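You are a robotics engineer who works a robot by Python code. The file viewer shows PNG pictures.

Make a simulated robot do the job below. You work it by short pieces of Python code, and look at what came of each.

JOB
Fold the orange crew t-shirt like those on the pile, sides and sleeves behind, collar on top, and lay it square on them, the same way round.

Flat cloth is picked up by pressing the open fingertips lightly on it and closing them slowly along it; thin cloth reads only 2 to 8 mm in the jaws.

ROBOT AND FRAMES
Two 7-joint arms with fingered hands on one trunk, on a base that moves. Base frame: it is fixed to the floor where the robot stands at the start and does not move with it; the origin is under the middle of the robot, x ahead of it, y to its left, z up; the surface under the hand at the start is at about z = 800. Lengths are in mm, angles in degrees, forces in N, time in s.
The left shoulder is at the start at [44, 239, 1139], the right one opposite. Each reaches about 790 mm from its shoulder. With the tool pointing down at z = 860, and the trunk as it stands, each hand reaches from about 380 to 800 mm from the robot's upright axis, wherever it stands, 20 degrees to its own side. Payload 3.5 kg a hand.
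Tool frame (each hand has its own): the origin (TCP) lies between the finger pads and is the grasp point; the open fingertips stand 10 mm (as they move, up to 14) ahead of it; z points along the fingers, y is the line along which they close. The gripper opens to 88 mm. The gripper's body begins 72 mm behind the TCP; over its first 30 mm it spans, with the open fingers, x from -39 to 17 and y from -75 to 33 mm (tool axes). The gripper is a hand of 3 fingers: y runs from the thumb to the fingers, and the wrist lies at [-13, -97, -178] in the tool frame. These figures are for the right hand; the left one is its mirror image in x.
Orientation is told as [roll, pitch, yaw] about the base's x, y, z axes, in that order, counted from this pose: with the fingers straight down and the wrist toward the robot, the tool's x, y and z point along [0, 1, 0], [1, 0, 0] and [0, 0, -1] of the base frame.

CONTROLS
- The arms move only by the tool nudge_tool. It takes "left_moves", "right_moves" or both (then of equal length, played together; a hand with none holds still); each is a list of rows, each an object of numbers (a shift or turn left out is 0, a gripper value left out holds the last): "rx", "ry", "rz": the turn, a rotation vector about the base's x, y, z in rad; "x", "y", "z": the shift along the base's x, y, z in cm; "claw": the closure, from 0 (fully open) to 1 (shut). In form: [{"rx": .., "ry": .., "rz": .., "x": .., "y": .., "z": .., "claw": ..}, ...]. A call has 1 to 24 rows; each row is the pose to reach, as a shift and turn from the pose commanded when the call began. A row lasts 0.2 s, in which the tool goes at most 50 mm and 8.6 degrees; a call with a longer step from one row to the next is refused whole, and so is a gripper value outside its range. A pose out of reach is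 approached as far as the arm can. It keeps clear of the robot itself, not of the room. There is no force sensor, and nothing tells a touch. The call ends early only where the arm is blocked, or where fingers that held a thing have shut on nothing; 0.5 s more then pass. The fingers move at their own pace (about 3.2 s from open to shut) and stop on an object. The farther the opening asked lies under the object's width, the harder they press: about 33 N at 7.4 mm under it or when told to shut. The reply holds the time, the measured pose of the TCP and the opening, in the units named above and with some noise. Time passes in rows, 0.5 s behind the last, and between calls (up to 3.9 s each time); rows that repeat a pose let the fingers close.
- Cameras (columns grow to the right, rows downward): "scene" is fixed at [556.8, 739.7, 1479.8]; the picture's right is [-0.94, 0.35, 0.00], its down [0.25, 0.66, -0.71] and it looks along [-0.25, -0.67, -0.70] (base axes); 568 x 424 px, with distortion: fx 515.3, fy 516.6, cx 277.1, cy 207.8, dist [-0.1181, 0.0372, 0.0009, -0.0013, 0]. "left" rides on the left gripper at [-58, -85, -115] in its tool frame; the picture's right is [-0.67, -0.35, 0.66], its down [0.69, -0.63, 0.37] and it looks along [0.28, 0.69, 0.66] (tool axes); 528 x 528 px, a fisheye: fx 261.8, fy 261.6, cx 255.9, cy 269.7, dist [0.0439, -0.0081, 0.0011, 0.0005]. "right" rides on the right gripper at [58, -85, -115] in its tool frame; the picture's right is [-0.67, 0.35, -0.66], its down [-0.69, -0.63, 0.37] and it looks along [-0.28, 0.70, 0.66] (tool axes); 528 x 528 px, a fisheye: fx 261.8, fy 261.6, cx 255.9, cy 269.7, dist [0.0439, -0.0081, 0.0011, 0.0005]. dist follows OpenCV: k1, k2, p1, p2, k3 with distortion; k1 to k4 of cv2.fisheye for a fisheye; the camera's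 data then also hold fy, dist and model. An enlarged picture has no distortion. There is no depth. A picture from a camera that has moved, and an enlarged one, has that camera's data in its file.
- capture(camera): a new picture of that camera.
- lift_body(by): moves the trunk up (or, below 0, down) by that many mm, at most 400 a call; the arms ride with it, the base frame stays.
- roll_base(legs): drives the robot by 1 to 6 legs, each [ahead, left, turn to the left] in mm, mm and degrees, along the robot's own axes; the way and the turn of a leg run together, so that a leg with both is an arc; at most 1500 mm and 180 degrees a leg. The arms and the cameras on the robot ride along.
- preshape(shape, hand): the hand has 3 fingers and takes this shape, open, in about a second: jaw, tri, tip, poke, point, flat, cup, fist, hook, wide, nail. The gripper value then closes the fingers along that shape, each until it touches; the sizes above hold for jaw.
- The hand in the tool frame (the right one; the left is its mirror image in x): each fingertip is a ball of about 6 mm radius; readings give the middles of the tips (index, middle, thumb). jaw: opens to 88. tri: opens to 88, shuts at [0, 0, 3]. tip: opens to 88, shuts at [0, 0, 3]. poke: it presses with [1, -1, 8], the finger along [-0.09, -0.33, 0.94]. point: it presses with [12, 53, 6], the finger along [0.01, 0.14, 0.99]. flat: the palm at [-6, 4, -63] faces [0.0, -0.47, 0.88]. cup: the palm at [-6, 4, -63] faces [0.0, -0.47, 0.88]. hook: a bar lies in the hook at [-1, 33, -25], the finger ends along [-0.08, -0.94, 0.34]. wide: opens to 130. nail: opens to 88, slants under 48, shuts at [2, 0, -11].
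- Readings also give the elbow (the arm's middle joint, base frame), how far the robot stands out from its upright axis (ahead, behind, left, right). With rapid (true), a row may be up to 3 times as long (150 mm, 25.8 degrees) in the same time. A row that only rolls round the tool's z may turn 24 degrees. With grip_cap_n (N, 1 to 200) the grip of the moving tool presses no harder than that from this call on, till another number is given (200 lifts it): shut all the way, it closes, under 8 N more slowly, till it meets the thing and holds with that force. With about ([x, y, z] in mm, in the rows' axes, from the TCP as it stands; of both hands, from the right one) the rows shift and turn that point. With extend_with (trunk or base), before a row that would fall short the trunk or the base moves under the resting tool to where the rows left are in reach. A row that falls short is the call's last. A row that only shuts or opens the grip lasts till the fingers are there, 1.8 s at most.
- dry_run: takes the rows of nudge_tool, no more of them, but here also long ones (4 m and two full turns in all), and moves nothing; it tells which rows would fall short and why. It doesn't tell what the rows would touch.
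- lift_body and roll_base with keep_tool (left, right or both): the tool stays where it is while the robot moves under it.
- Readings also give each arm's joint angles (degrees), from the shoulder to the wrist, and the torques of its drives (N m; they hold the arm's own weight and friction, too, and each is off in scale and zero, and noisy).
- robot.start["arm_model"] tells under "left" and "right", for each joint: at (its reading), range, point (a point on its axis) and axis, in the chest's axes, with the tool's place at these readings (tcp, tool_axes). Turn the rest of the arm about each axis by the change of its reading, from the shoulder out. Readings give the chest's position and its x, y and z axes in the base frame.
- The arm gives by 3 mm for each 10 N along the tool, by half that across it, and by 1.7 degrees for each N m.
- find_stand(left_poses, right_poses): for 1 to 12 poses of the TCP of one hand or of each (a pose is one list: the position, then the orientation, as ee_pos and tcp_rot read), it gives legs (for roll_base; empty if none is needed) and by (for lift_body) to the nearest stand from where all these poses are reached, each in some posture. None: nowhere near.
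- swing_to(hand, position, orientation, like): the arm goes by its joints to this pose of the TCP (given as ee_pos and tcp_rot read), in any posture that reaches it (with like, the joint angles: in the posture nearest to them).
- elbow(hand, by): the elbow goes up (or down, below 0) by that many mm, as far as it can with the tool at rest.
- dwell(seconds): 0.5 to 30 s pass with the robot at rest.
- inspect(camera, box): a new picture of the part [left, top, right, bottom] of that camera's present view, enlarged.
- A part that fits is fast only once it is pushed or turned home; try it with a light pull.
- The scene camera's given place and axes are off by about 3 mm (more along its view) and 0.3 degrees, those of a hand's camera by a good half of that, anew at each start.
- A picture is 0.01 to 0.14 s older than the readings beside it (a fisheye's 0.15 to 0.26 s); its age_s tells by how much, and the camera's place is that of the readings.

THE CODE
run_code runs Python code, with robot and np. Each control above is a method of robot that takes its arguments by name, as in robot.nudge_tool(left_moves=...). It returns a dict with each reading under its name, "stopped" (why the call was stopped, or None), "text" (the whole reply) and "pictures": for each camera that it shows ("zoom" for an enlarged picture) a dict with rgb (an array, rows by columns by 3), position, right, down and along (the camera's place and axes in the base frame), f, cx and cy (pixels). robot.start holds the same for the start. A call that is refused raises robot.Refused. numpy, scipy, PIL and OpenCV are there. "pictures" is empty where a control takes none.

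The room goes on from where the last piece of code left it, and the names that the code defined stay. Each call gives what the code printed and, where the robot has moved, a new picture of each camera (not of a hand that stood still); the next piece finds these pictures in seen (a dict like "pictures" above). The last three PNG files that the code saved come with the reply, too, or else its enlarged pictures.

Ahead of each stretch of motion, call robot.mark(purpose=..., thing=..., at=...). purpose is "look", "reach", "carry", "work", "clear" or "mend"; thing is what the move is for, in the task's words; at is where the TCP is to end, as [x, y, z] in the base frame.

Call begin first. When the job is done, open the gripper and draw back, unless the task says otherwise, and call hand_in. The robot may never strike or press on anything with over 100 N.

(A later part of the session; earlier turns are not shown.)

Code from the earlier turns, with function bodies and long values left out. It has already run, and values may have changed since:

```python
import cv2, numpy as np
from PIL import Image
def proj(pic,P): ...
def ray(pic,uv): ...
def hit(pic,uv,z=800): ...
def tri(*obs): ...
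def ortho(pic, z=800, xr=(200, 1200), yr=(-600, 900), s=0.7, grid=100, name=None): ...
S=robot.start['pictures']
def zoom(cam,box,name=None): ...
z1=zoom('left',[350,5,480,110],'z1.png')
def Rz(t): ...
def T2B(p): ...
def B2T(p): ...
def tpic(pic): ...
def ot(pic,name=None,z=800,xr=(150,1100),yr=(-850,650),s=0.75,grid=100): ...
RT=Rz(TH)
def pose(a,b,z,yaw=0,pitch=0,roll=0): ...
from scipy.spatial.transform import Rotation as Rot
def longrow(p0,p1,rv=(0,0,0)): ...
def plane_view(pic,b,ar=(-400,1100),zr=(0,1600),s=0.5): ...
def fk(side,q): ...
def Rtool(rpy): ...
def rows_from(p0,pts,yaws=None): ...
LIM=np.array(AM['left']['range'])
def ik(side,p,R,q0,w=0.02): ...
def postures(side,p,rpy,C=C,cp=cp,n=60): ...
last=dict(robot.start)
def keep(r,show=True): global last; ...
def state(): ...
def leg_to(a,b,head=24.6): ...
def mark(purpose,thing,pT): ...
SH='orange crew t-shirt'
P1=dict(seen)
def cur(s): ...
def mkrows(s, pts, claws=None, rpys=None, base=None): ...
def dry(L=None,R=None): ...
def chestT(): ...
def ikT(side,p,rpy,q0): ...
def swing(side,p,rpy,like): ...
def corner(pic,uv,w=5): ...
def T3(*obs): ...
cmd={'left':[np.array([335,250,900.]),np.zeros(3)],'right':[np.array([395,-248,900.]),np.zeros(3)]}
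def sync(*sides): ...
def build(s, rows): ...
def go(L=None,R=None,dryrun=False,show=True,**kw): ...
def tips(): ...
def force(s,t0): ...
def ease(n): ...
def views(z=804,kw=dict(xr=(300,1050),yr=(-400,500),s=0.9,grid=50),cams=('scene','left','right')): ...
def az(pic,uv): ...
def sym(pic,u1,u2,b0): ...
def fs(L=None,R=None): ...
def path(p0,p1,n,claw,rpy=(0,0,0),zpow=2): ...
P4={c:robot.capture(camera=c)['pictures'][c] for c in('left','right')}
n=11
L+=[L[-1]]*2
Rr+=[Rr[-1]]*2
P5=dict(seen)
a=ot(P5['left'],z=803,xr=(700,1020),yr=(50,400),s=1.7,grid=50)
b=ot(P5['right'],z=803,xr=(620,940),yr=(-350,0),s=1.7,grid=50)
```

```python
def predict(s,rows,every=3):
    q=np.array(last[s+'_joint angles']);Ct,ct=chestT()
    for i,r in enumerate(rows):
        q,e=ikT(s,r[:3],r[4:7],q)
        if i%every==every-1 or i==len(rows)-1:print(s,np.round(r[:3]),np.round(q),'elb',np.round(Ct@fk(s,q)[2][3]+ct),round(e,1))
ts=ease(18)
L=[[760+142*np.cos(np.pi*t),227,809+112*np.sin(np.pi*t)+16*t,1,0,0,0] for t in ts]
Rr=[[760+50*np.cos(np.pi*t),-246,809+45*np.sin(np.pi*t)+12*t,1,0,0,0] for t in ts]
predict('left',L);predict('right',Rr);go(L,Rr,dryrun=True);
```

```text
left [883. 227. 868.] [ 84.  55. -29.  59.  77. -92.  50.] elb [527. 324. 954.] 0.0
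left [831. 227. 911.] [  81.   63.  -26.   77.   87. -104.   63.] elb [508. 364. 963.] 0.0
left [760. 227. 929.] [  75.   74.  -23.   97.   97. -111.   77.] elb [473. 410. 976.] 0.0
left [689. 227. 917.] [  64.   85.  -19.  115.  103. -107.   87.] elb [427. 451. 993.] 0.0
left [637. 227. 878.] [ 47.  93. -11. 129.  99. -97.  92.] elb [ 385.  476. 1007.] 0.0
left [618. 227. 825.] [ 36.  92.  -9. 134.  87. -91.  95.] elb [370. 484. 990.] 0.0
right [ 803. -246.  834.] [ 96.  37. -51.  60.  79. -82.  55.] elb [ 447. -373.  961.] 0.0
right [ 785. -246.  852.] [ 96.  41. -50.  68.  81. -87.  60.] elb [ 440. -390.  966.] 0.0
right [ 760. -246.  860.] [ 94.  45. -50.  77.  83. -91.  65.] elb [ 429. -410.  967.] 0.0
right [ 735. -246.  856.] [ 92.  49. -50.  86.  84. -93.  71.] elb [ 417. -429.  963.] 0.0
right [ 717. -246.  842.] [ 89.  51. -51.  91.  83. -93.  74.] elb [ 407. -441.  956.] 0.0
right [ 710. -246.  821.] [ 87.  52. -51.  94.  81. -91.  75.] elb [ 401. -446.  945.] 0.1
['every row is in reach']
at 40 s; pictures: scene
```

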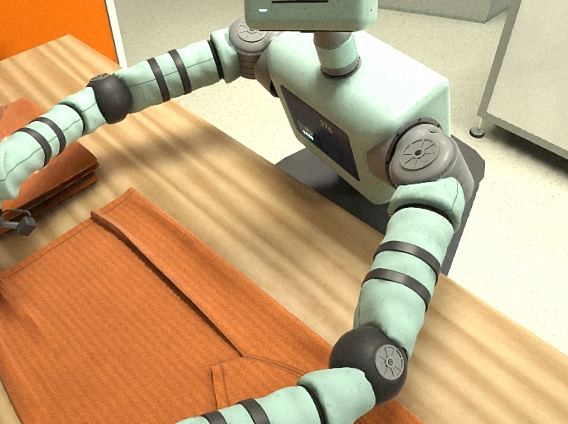

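```python
mark('work',SH,[618,227,825])
go(L,Rr);tips()
views(z=805,kw=dict(xr=(400,950),yr=(-400,500),s=1.2,grid=50))
```

```text
left T [618.1 226.6 825.7] rot [0.0, 0.0, 24.6] w 3.7 q [ 39.  95. -13. 134.  87. -89.  96.] elb [ 367.  485. 1007.]
right T [ 710.  -246.4  821.6] rot [-0.2, 0.0, 24.7] w 5.2 q [ 88.  53. -52.  94.  81. -91.  75.] elb [ 397. -447.  950.]
base T [72.2 -0.5] 14.3 chest [151. -14. 993.] bow 20.5 t 45.0
left tips [[-4.8, 7.7, 3.8], [5.3, 6.3, 2.0], [-2.4, -3.7, 0.3]] tq [5.98, 10.78, 7.59, -0.34, -0.27, -0.02, 0.03]
right tips [[4.8, 10.1, 3.2], [-11.4, 4.8, 0.8], [1.4, -0.7, 0.0]] tq [12.82, 4.01, 6.64, 1.01, -0.25, 0.05, -0.03]
at 45 s; pictures: scene, right, left, a.png, b.png, c.png
```

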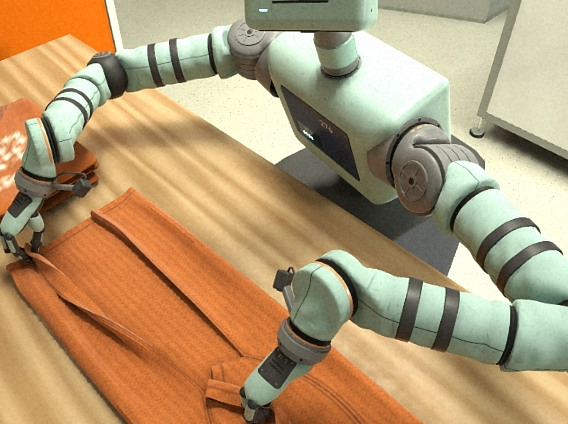

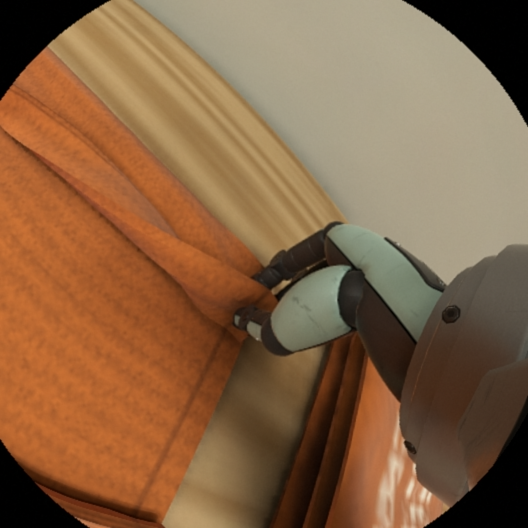

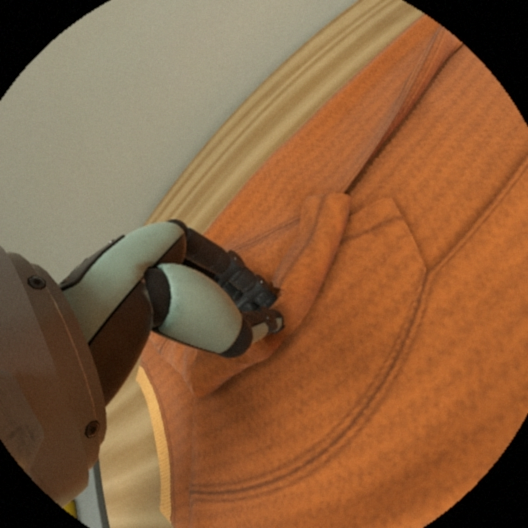

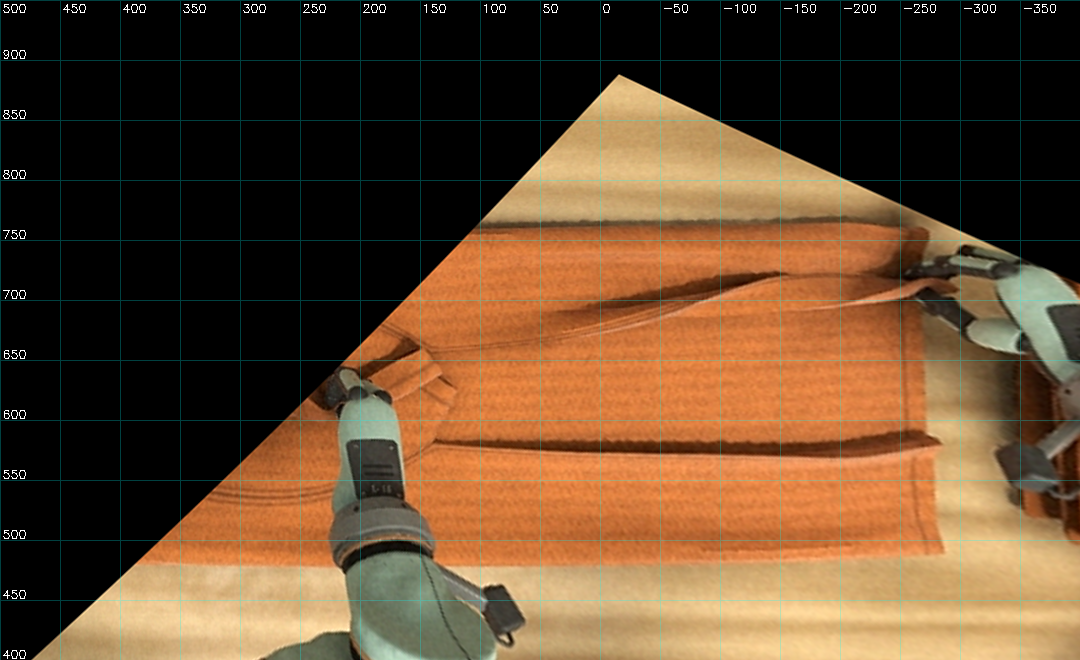

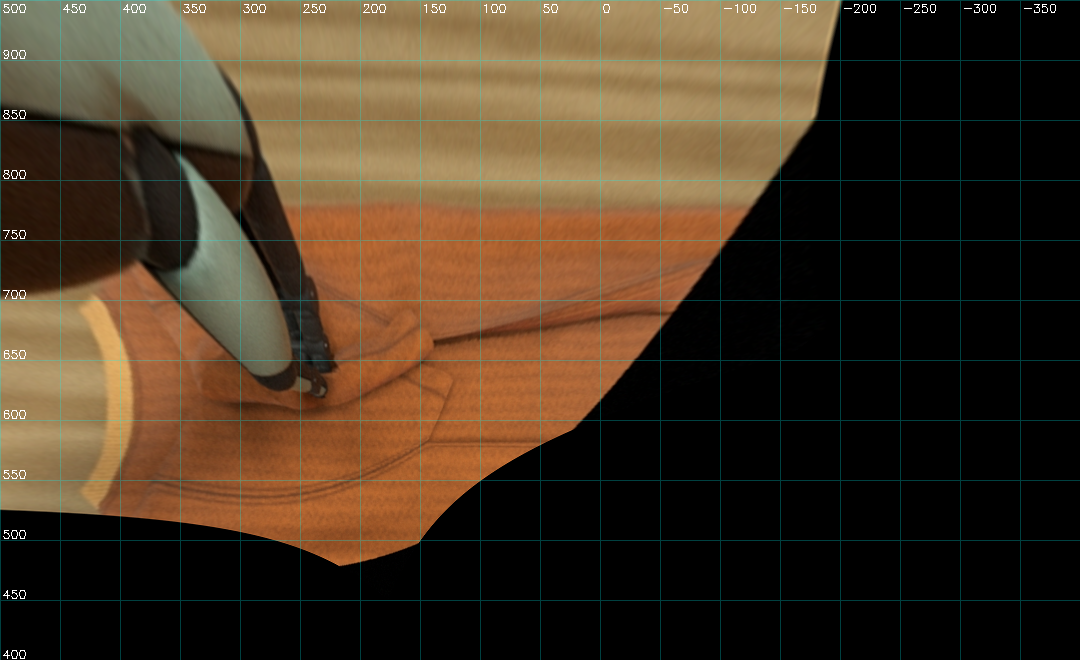

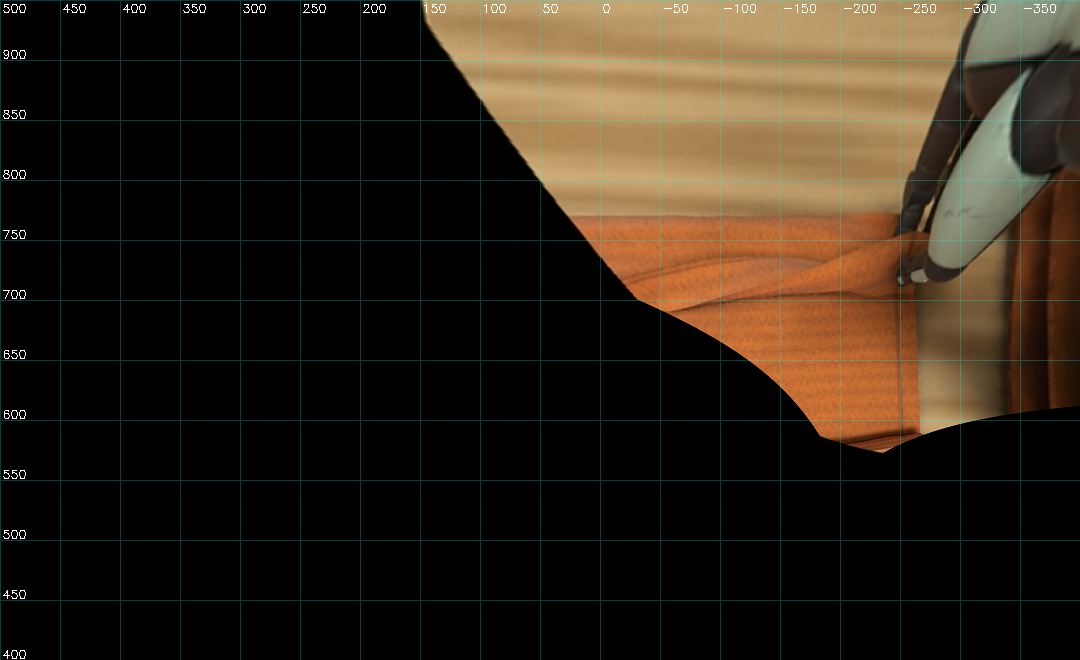

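```python
def brush_rows(a0,b,z_bot0,z_bot,a_end,pitch,n_open=8,n_br=7):
    rows=[]
    for i in range(1,n_open+1):
        t=i/n_open;th=np.radians(pitch*t*0.7);y=6+22*t
        rows.append([a0+6-y*np.cos(th)+3*np.sin(th),b,z_bot0+(z_bot-z_bot0)*t+6+y*np.sin(th)+3*np.cos(th),1-.52*t,0,np.degrees(th),0])
    for i in range(1,n_br+1):
        t=i/n_br;th=np.radians(pitch*(0.7+0.3*t));y=28;af=a0+6+(a_end-a0-6)*t
        rows.append([af-y*np.cos(th)+3*np.sin(th),b,z_bot+6+y*np.sin(th)+3*np.cos(th),.48,0,np.degrees(th),0])
    return rows
L=brush_rows(618,227,816,815,535,27);Rr=brush_rows(710,-246,812,812,645,15)
L+=[[L[-1][0]+2,232,852,.48,0,27,0],[L[-1][0]+12,245,880,.48,0,25,-4]];Rr+=[[Rr[-1][0]-5,-244,845,.48,0,14,0],[Rr[-1][0]-12,-235,880,.48,0,10,4]]
predict('left',L);predict('right',Rr,6)
r=go(L,Rr,dryrun=True)
```

```text
left [610. 227. 826.] [ 44.  94. -16. 131.  97. -93.  93.] elb [ 378.  480. 1005.] 0.0
left [603. 227. 830.] [ 50.  93. -20. 127. 108. -99.  92.] elb [ 389.  475. 1004.] 0.0
left [586. 227. 833.] [  53.   94.  -22.  126.  116. -103.   93.] elb [ 390.  473. 1010.] 0.0
left [549. 227. 835.] [  49.  100.  -20.  132.  121. -100.   93.] elb [ 371.  479. 1035.] 0.0
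left [511. 227. 836.] [ 44. 108. -17. 137. 124. -92.  92.] elb [ 350.  479. 1071.] 0.1
left [523. 245. 880.] [ 46. 121. -18. 132. 132. -83.  74.] elb [ 316.  464. 1129.] 0.1
right [ 694. -246.  824.] [ 90.  52. -53.  91.  92. -97.  75.] elb [ 407. -441.  960.] 0.1
right [ 649. -246.  827.] [  91.   56.  -55.   99.  100. -103.   82.] elb [ 394. -458.  972.] 0.0
right [ 607. -235.  880.] [  95.   63.  -53.  111.  107. -106.   87.] elb [ 377. -477. 1003.] 0.0
['every row is in reach']
at 45 s; pictures: scene
```

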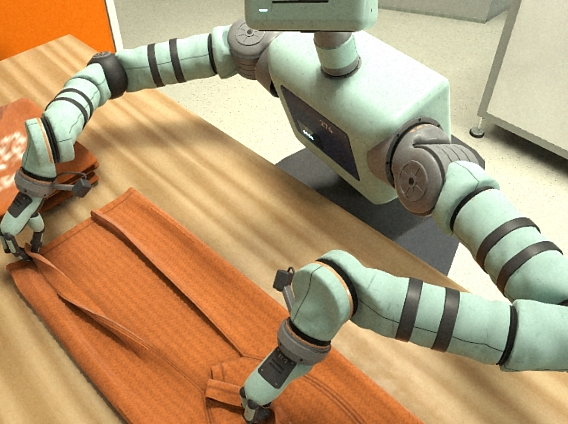

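```python
mark('clear',SH,L[-1][:3])
go(L,Rr)
views(z=808,kw=dict(xr=(400,850),yr=(-400,500),s=1.2,grid=50))
```

```text
left T [522.7 244.  880.6] rot [-0.1, 24.9, 20.5] w 44.4 q [ 51. 119. -20. 133. 132. -86.  76.] elb [ 315.  469. 1122.]
right T [ 605.6 -235.5  880.9] rot [-0.1, 10.3, 28.7] w 43.7 q [  96.   64.  -53.  111.  108. -106.   87.] elb [ 372. -477. 1009.]
base T [72.2 -0.5] 14.3 chest [151. -14. 993.] bow 20.5 t 49.5
at 50 s; pictures: scene, right, left, a.png, b.png, c.png
```

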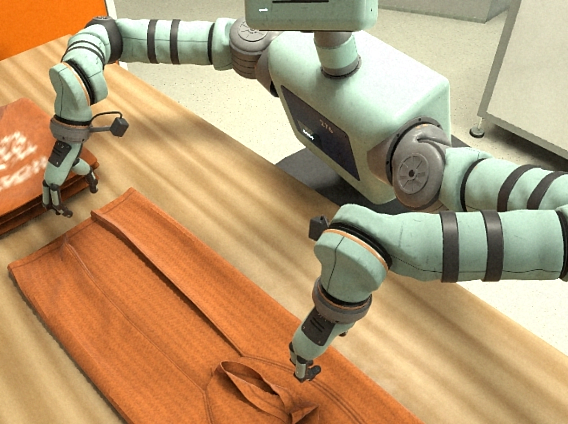

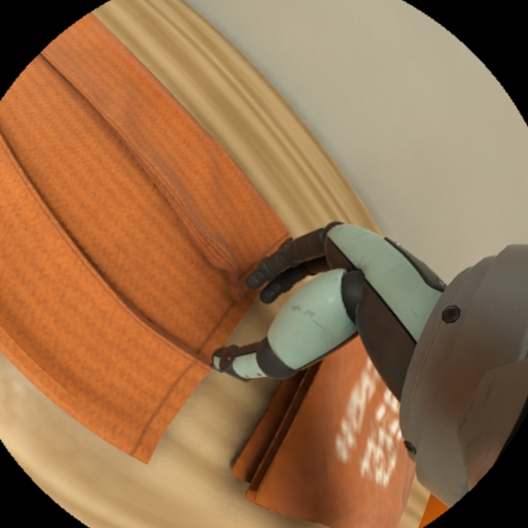

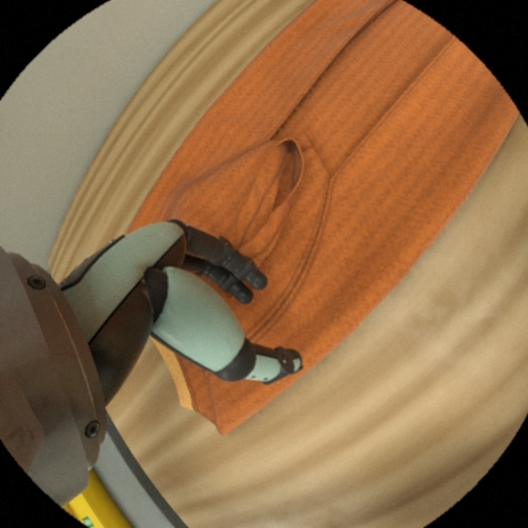

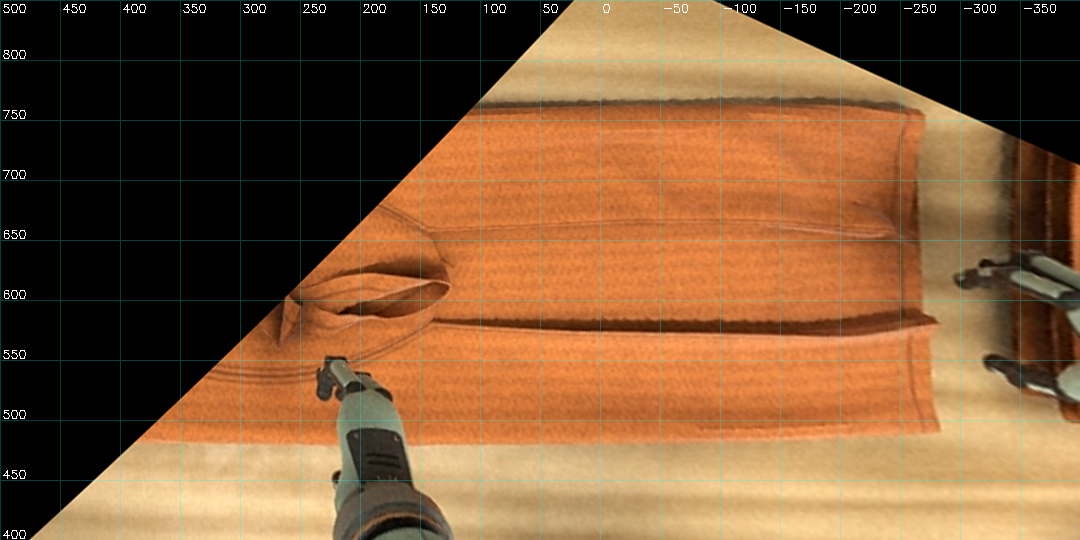

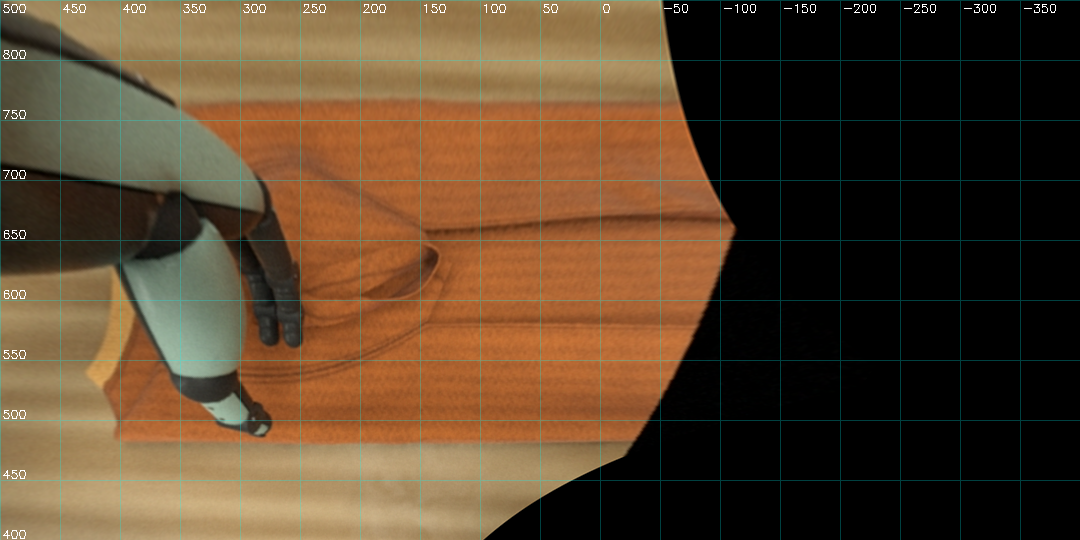

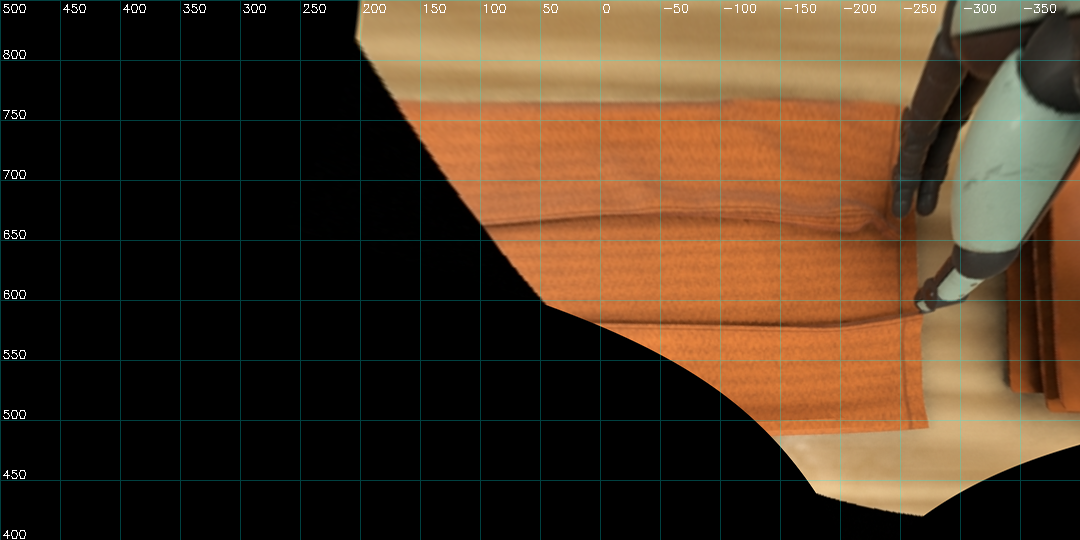

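```python
P6=dict(seen)
za=zoom('scene',[190,330,340,424],'a.png');zb=zoom('left',[150,110,350,310],'b.png')
print(tri((tpic(P6['scene']),(222,362)),(tpic(P6['left']),(290,139))))
print('leg foot P1',np.round(hit(tpic(P1['left']),(408,387),0)),np.round(hit(tpic(P1['left']),(383,402),0)))
print('base outline P1',[np.round(hit(tpic(P1['right']),u,z)) for u,z in[((30,403),60),((3,425),150),((108,456),60),((110,488),150)]])
ot(P1['left'],'c.png',z=0,xr=(-400,600),yr=(-300,1100),s=0.6);
```

```text
(array([619.06583909, 141.63554423, 837.39289964]), [0.9, 0.9])
leg foot P1 [270. 559.   0.] [283. 686.   0.]
base outline P1 [array([123., 164.,  60.]), array([  7., 195., 150.]), array([ 126., -197.,   60.]), array([  27., -239.,  150.])]
at 50 s; pictures: a.png, b.png, c.png
```

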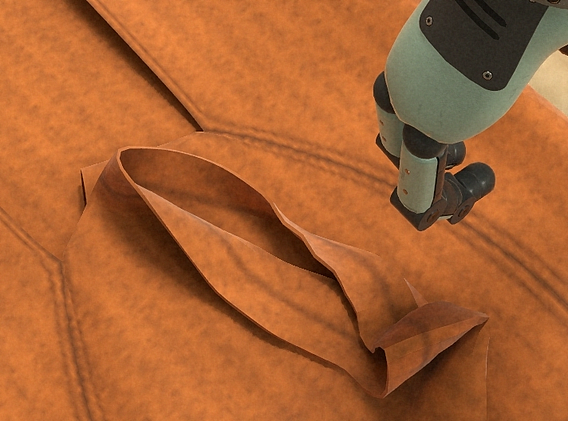

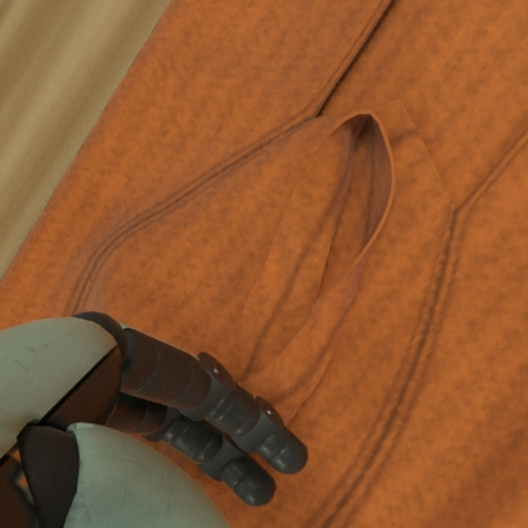

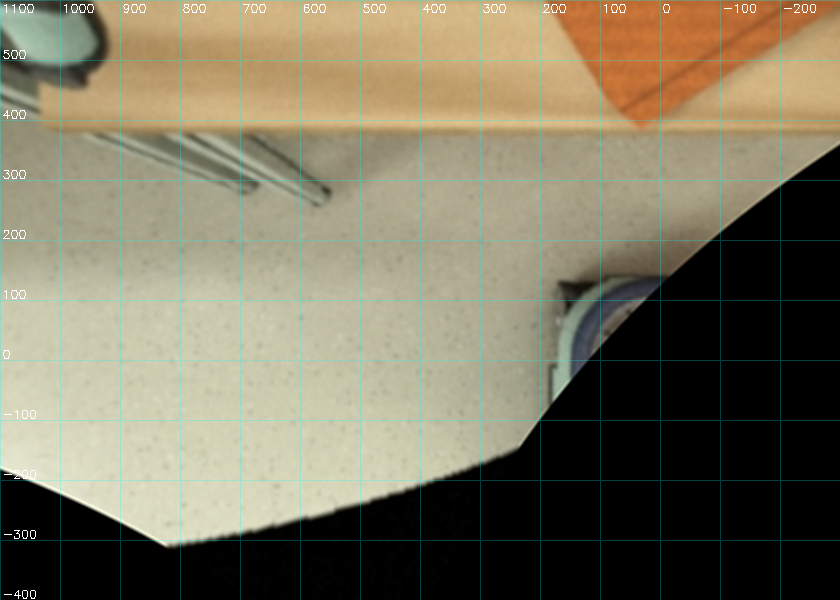

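```python
def chest_model(a,b,head,off=80,z=993,bow=20.5):
    Rh=Rz(np.radians(head));Cc=Rh@Rot.from_euler('y',bow,degrees=True).as_matrix()
    return Cc,np.array([a,b,z])+Rh@[off,0,0]
def sim(s,seq,q,verbose=True,**kw):
    # seq: list of (base(a,b,head), pose6) ; interpolated
    q=np.array(q,float);prev=None
    for base,p in seq:
        cur_=np.r_[base,p].astype(float)
        for t in (np.linspace(0,1,12)[1:] if prev is not None else [1]):
            v=cur_ if prev is None else prev+(cur_-prev)*t
            Cc,cc=chest_model(*v[:3],**kw)
            q,e=ik(s,Cc.T@(v[3:6]-cc),Cc.T@Rtool(v[6:9]),q)
        prev=cur_;pts=fk(s,q)[2]@Cc.T+cc
        print(' ',s,base,p,np.round(q).astype(int),'m',int(np.minimum(q-LIM[:,0],LIM[:,1]-q).min()),'elb',np.round(pts[3]).astype(int),'wr',np.round(pts[5]).astype(int),'err',round(e))
    return q
B0=(72,0,-10.3)
for h,yl,yr in((-15,-80,70),(-10,-70,60)):
    B1=(50,210,h);B2=(50,-230,h);B3=(83,-650,h)
    print(h)
    sim('left',[(B0,[523,244,880,0,25,-4]),(B1,[600,400,880,0,10,-20]),(B1,[735,400,812,0,0,yl]),(B1,[735,290,950,0,0,yl]),(B2,[735,-150,950,0,0,yl]),(B2,[735,-250,830,0,0,yl]),(B2,[735,-265,900,0,0,yl]),(B3,[768,-680,870,0,0,yl])],last['left_joint angles'])
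    sim('right',[(B0,[606,-235,880,0,10,4]),(B1,[560,-30,880,0,10,0]),(B1,[585,262,825,0,0,20]),(B1,[508,400,812,0,0,yr]),(B1,[508,290,950,0,0,yr]),(B2,[508,-150,950,0,0,yr]),(B2,[508,-250,830,0,0,yr]),(B3,[541,-680,870,0,0,yr])],last['right_joint angles'])
```

```text
-15
  left (72, 0, -10.3) [523, 244, 880, 0, 25, -4] [ 51 119 -21 133 132 -85  76] m 11 elb [ 318  467 1122] wr [ 511  257 1082] err 0
  left (50, 210, -15) [600, 400, 880, 0, 10, -20] [ 50 107 -19 126 114 -80  64] m 18 elb [ 369  662 1072] wr [ 544  434 1072] err 0
  left (50, 210, -15) [735, 400, 812, 0, 0, -80] [ 61  71 -22  76 133 -97 -23] m 31 elb [467 596 930] wr [731 498 990] err 0
  left (50, 210, -15) [735, 290, 950, 0, 0, -80] [  89   65  -32   74  136 -108    0] m 28 elb [518 530 996] wr [ 731  388 1128] err 0
  left (50, -230, -15) [735, -150, 950, 0, 0, -80] [  89   65  -32   74  136 -108    0] m 28 elb [518  90 996] wr [ 731  -52 1128] err 0
  left (50, -230, -15) [735, -250, 830, 0, 0, -80] [ 81  51 -36  76 115 -91  -3] m 49 elb [531  37 927] wr [ 731 -152 1008] err 0
  left (50, -230, -15) [735, -265, 900, 0, 0, -80] [ 91  50 -37  73 121 -98   3] m 43 elb [541  19 968] wr [ 731 -167 1078] err 0
  left (83, -650, -15) [768, -680, 870, 0, 0, -80] [ 87  50 -36  74 118 -95   1] m 45 elb [ 571 -393  950] wr [ 764 -582 1048] err 0
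  right (72, 0, -10.3) [606, -235, 880, 0, 10, 4] [  96   63  -54  111  107 -105   87] m 33 elb [ 377 -477 1005] wr [ 542 -252 1072] err 0
  right (50, 210, -15) [560, -30, 880, 0, 10, 0] [  99   58  -56  112  107 -107   93] m 32 elb [ 335 -272 1008] wr [ 495  -43 1072] err 0
  right (50, 210, -15) [585, 262, 825, 0, 0, 20] [105  13 -65  89  79 -97  91] m 35 elb [426 -58 960] wr [ 498  217 1003] err 0
  right (50, 210, -15) [508, 400, 812, 0, 0, 70] [104  -6 -60  72  87 -78  32] m 17 elb [410  33 937] wr [487 305 990] err 0
  right (50, 210, -15) [508, 290, 950, 0, 0, 70] [112  15 -50  90 110 -93  40] m 38 elb [ 428  -62 1011] wr [ 487  195 1128] err 0
  right (50, -230, -15) [508, -150, 950, 0, 0, 70] [112  15 -50  90 110 -93  40] m 38 elb [ 428 -502 1011] wr [ 487 -245 1128] err 0
  right (50, -230, -15) [508, -250, 830, 0, 0, 70] [ 89  28 -52 108 100 -89  32] m 36 elb [ 396 -600  909] wr [ 487 -345 1008] err 0
  right (83, -650, -15) [541, -680, 870, 0, 0, 70] [ 94  31 -49 108 107 -91  34] m 35 elb [  434 -1027   938] wr [ 520 -775 1048] err 0
-10
  left (72, 0, -10.3) [523, 244, 880, 0, 25, -4] [ 51 119 -21 133 132 -85  76] m 11 elb [ 318  467 1122] wr [ 511  257 1082] err 0
  left (50, 210, -10) [600, 400, 880, 0, 10, -20] [  60   85  -19  123  114 -104   74] m 21 elb [397 666 988] wr [ 544  434 1072] err 0
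  left (50, 210, -10) [735, 400, 812, 0, 0, -70] [  64   57  -11   77  117 -105   -8] m 46 elb [460 581 887] wr [714 495 990] err 0
  left (50, 210, -10) [735, 290, 950, 0, 0, -70] [  89   52  -23   74  122 -113   13] m 41 elb [513 517 970] wr [ 714  385 1128] err 0
  left (50, -230, -10) [735, -150, 950, 0, 0, -70] [  89   52  -23   74  122 -113   13] m 41 elb [513  77 970] wr [ 714  -55 1128] err 0
  left (50, -230, -10) [735, -250, 830, 0, 0, -70] [ 81  37 -27  74 101 -98   8] m 60 elb [513  20 898] wr [ 714 -155 1008] err 0
  left (50, -230, -10) [735, -265, 900, 0, 0, -70] [  91   37  -28   71  107 -104   14] m 57 elb [526   2 944] wr [ 714 -170 1078] err 0
  left (83, -650, -10) [768, -680, 870, 0, 0, -70] [  87   37  -27   72  104 -101   12] m 59 elb [ 555 -411  924] wr [ 747 -585 1048] err 0
  right (72, 0, -10.3) [606, -235, 880, 0, 10, 4] [  96   63  -54  111  107 -105   87] m 33 elb [ 377 -477 1005] wr [ 542 -252 1072] err 0
  right (50, 210, -10) [560, -30, 880, 0, 10, 0] [  96   67  -55  117  109 -107   95] m 27 elb [ 342 -279 1014] wr [ 495  -43 1072] err 0
  right (50, 210, -10) [585, 262, 825, 0, 0, 20] [ 103   20  -65   95   81 -100   96] m 42 elb [448 -63 960] wr [ 498  217 1003] err 0
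  right (50, 210, -10) [508, 400, 812, 0, 0, 60] [103   1 -63  82  81 -82  54] m 24 elb [436  29 938] wr [471 310 990] err 0
  right (50, 210, -10) [508, 290, 950, 0, 0, 60] [111  22 -51  99 106 -96  59] m 44 elb [ 450  -65 1018] wr [ 471  200 1128] err 0
  right (50, -230, -10) [508, -150, 950, 0, 0, 60] [111  22 -51  99 106 -96  59] m 44 elb [ 450 -505 1018] wr [ 471 -240 1128] err 0
  right (50, -230, -10) [508, -250, 830, 0, 0, 60] [ 88  36 -52 117  94 -90  50] m 26 elb [ 415 -607  915] wr [ 471 -340 1008] err 0
  right (83, -650, -10) [541, -680, 870, 0, 0, 60] [ 93  39 -50 117 101 -92  51] m 26 elb [  451 -1034   946] wr [ 503 -770 1048] err 0
at 50 s; pictures: none, as the robot has not moved
```

```python
def cross2(o1,o2):
    A=np.array([o1[1],-o2[1]]).T;t=np.linalg.solve(A,o2[0]-o1[0]);return np.round(o1[0]+t[0]*o1[1])
print('front edge',cross2(az(S['scene'],(113,30)),az(S['right'],(380,492))),cross2(az(S['scene'],(119,60)),az(S['right'],(300,485))))
print('bottom corner z0',np.round(hit(tpic(S['right']),(290,484),0)),np.round(hit(tpic(P1['right']),(279,513),0)),np.round(hit(tpic(S['right']),(289,473),0)))
print('wall corner on a=996',[np.round(o+d*(996-o[0])/d[0]) for o,d in (az(z1,(58,100)),az(S['right'],(470,220)))])
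print('table end',np.round(hit(tpic(S['scene']),(72,34),800)),np.round(hit(tpic(S['right']),(385,443),800)))
zoom('scene',[0,0,160,120],'a.png');
```

```text
front edge [  -55. -1307.] [ -139. -1482.]
bottom corner z0 [ -109. -1373.     0.] [  170. -1301.     0.] [  -31. -1360.     0.]
wall corner on a=996 [array([  996., -1039.]), array([  996., -1034.])]
table end [ 233. -999.  800.] [ 241. -986.  800.]
at 50 s; pictures: a.png
```

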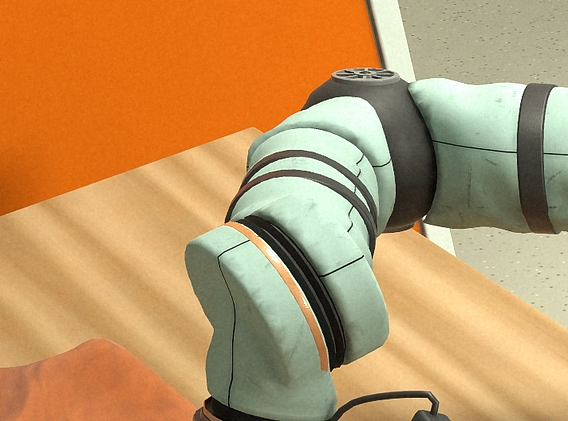

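```python
mark('mend',SH+' sleeve',[553,246,826])
L=[[545,245,880,.45,0,21,-2],[575,246,874,.45,0,16,0],[598,246,860,.45,0,11,0],[606,246,840,.45,0,8,0],[607,246,827,.45,0,8,0]]
n=9
L+=[[607-6*(i+1)/n,246,826-3*(i+1)/n,.45+.55*(i+1)/n,0,8,0] for i in range(n)]
L+=[[601,246,823,1,0,8,0],[594,246,826,1,0,10,0],[580,246,829,1,0,14,0],[566,246,828,1,0,17,0],[556,246,826,1,0,19,0]]
go(L,dryrun=True);go(L)
zoom('scene',[190,330,340,424],'a.png');zoom('left',[150,150,400,400],'b.png');
```

```text
['every row is in reach']
STOPPED stopped in row 15 (left hand): the held thing left the tool; the commanded pose is now the measured one
left T [599.9 245.2 823.2] rot [0.2, 8.0, 24.6] w 0.0 q [ 38. 105. -16. 132.  97. -80.  88.] elb [ 351.  484. 1053.]
right T [ 605.5 -235.4  881. ] rot [-0.1, 10.3, 28.6] w 43.7 q [  96.   64.  -53.  111.  108. -106.   87.] elb [ 372. -477. 1009.]
base T [72.2 -0.5] 14.3 chest [151. -14. 993.] bow 20.5 t 55.0
['stopped in row 15 (left hand): the held thing left the tool; the commanded pose is now the measured one']
at 56 s; pictures: scene, left, a.png, b.png
```

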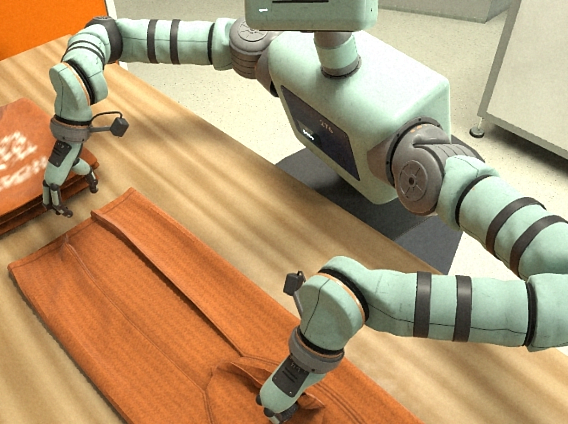

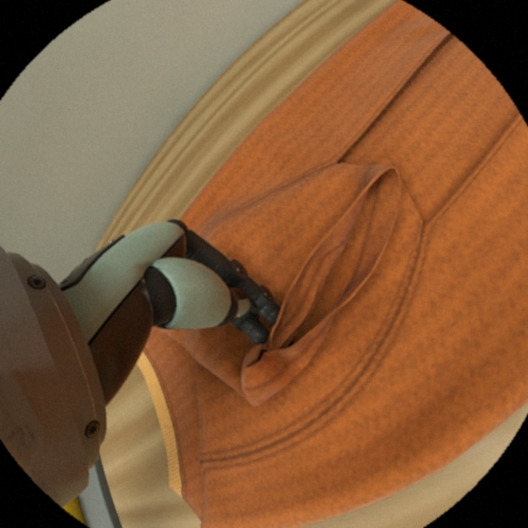

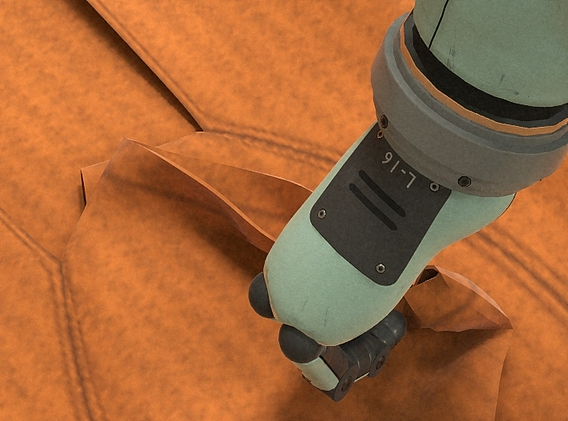

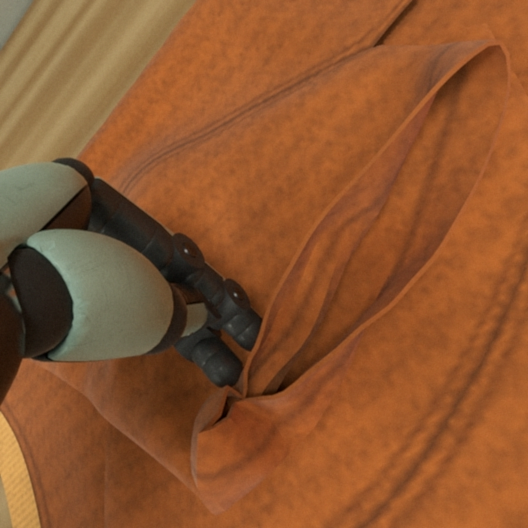

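```python
sync('left');print(cmd['left']);tips()
def tipsT(s):
    R=RT.T@Rtool(last[s+'_tcp_rot']);return np.round(np.array(last[s+'_fingertips'])@R.T+cur(s),1)
print(tipsT('left'))
za=zoom('scene',[190,330,340,424],'a.png');zb=zoom('left',[150,150,400,400],'b.png')
for u,v in(((130,140),(497,42)),((512,328),(217,512)),((430,267),(243,402)),((202,131),(520,200))):
    print(tri((tpic(za),u),(tpic(zb),v)))
ot(seen['left'],'c.png',z=815,xr=(450,780),yr=(80,450),s=2.2,grid=50);
```

```text
[array([599.93122125, 245.21700546, 823.2       ]), array([ 2.00000000e-01,  8.00000000e+00, -1.19270801e-15])]
left tips [[-4.8, -2.3, 1.5], [9.9, -6.8, -1.7], [2.1, 14.8, -3.6]] tq [5.47, 11.09, 7.94, -1.24, -0.23, 0.08, -0.02]
right tips [[5.1, 29.5, 2.8], [-8.7, 28.9, 2.6], [-1.0, -29.6, 2.9]] tq [10.88, 3.49, 6.87, 0.26, -0.36, 0.07, 0.03]
[[597.4 240.4 822. ]
 [593.4 255.1 825.9]
 [615.1 247.3 824.7]]
(array([610.77578662, 133.59894418, 825.25871763]), [0.3, 0.3])
(array([562.12045391, 281.87176161, 822.05360227]), [0.8, 0.8])
(array([574.38276977, 249.31686961, 838.05269313]), [2.2, 2.2])
(array([582.34118427, 151.48093353, 810.49011283]), [8.0, 8.0])
at 59 s; pictures: a.png, b.png, c.png
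```

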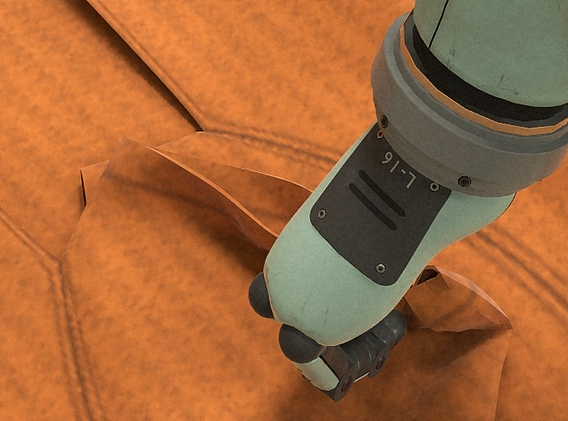

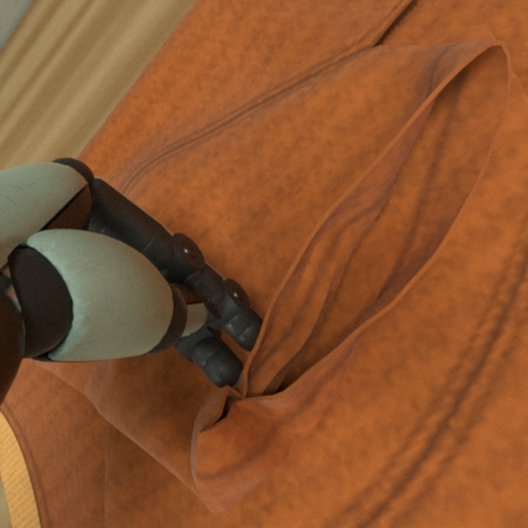

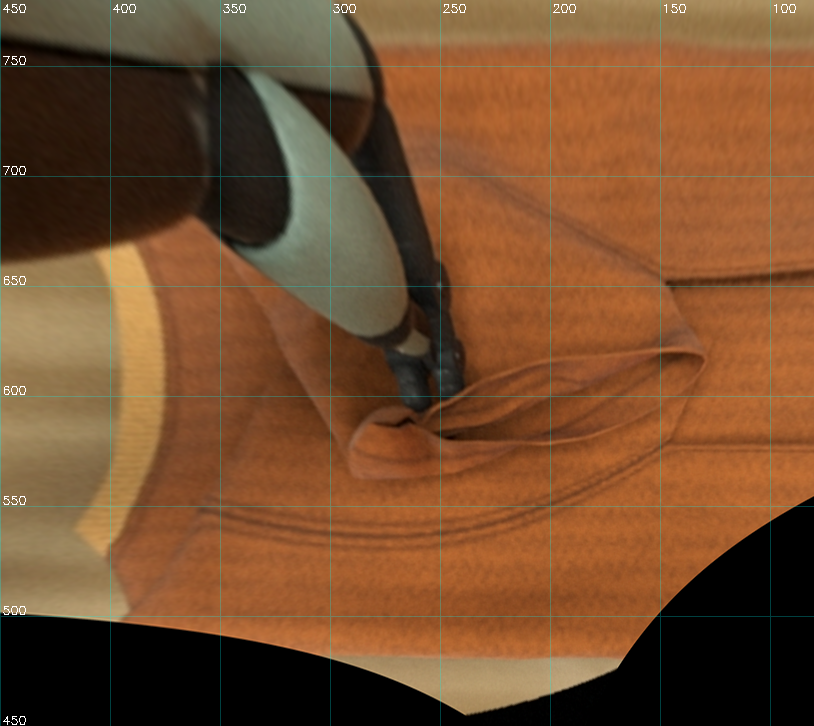

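```python
mark('mend',SH+' sleeve',[528,250,819])
L=[[596,248,820,1,0,9,0],[586,249,818.5,1,0,11,0],[574,250,818,1,0,14,0],[562,250,818,1,0,17,0],[550,250,818,1,0,20,0],[538,250,818,1,0,22,0],[527,250,818,1,0,24,0],[522,250,824,1,0,25,0],[524,254,845,.9,0,25,0],[532,266,872,.75,0,24,-5],[545,290,890,.6,0,22,-10],[555,315,895,.45,0,20,-15]]
go(L,dryrun=True);go(L)
zoom('scene',[190,330,340,424],'a.png');zoom('left',[200,50,450,300],'b.png');
```

```text
['every row is in reach']
left T [556.4 314.7 894.7] rot [0.2, 19.9, 9.6] w 51.4 q [ 57. 131. -38. 124. 135. -69.  37.] elb [ 272.  457. 1156.]
right T [ 605.7 -235.4  880.9] rot [-0.1, 10.3, 28.7] w 43.7 q [  96.   64.  -53.  111.  108. -106.   87.] elb [ 372. -477. 1009.]
base T [72.2 -0.5] 14.3 chest [151. -14. 993.] bow 20.5 t 62.8
at 63 s; pictures: scene, left, a.png, b.png
```

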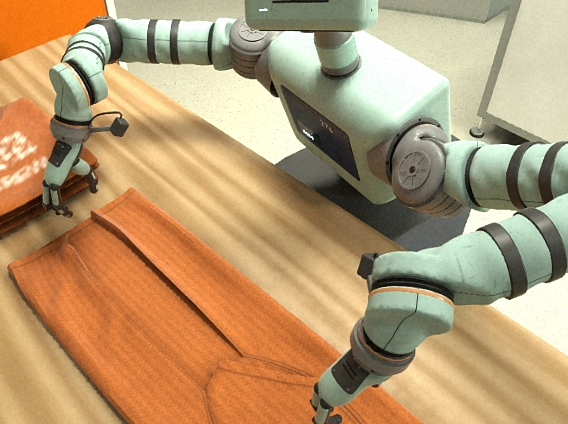

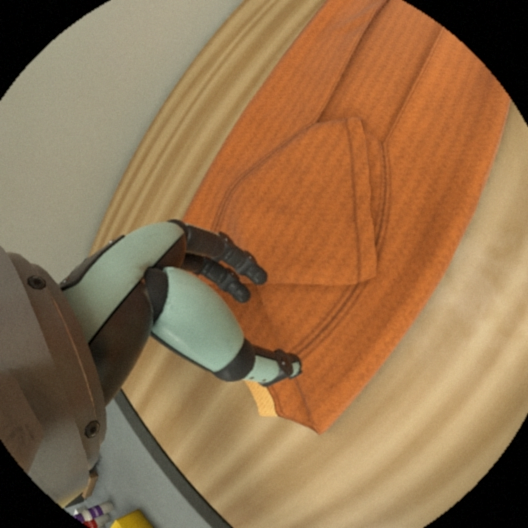

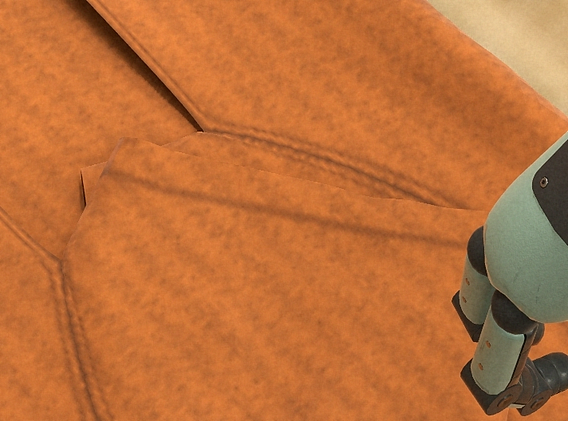

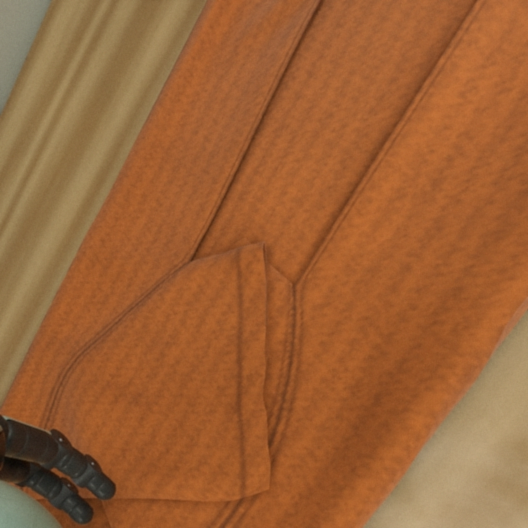

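```python
print([np.round(hit(tpic(P1['left']),u,800)) for u in((228,442),(200,365),(165,350),(146,355))])
mark('reach',SH,[735,398,812])
keep(robot.roll_base(legs=[leg_to(50,205,24.6-12)]));sync()
P7={c:robot.capture(camera=c)['pictures'][c] for c in('left','right','scene')}
kw=dict(xr=(430,820),yr=(-330,480),s=1.4,grid=50)
ot(P7['left'],'a.png',z=805,**kw);ot(P7['right'],'b.png',z=805,**kw);
```

```text
[array([293., 815., 800.]), array([504., 826., 800.]), array([644., 965., 800.]), array([ 701., 1085.,  800.])]
left T [543.  506.3 894.5] rot [0.0, 19.9, 7.9] w 48.8 q [ 57. 131. -38. 124. 135. -69.  37.] elb [ 263.  656. 1156.]
right T [576.6 -44.7 881.6] rot [-0.2, 10.2, 27.0] w 43.7 q [  96.   64.  -53.  111.  108. -106.   87.] elb [ 337. -281. 1009.]
base T [ 53.3 205.1] 12.7 chest [129. 190. 993.] bow 20.5 t 64.8
at 65 s; pictures: scene, right, left, a.png, b.png
```

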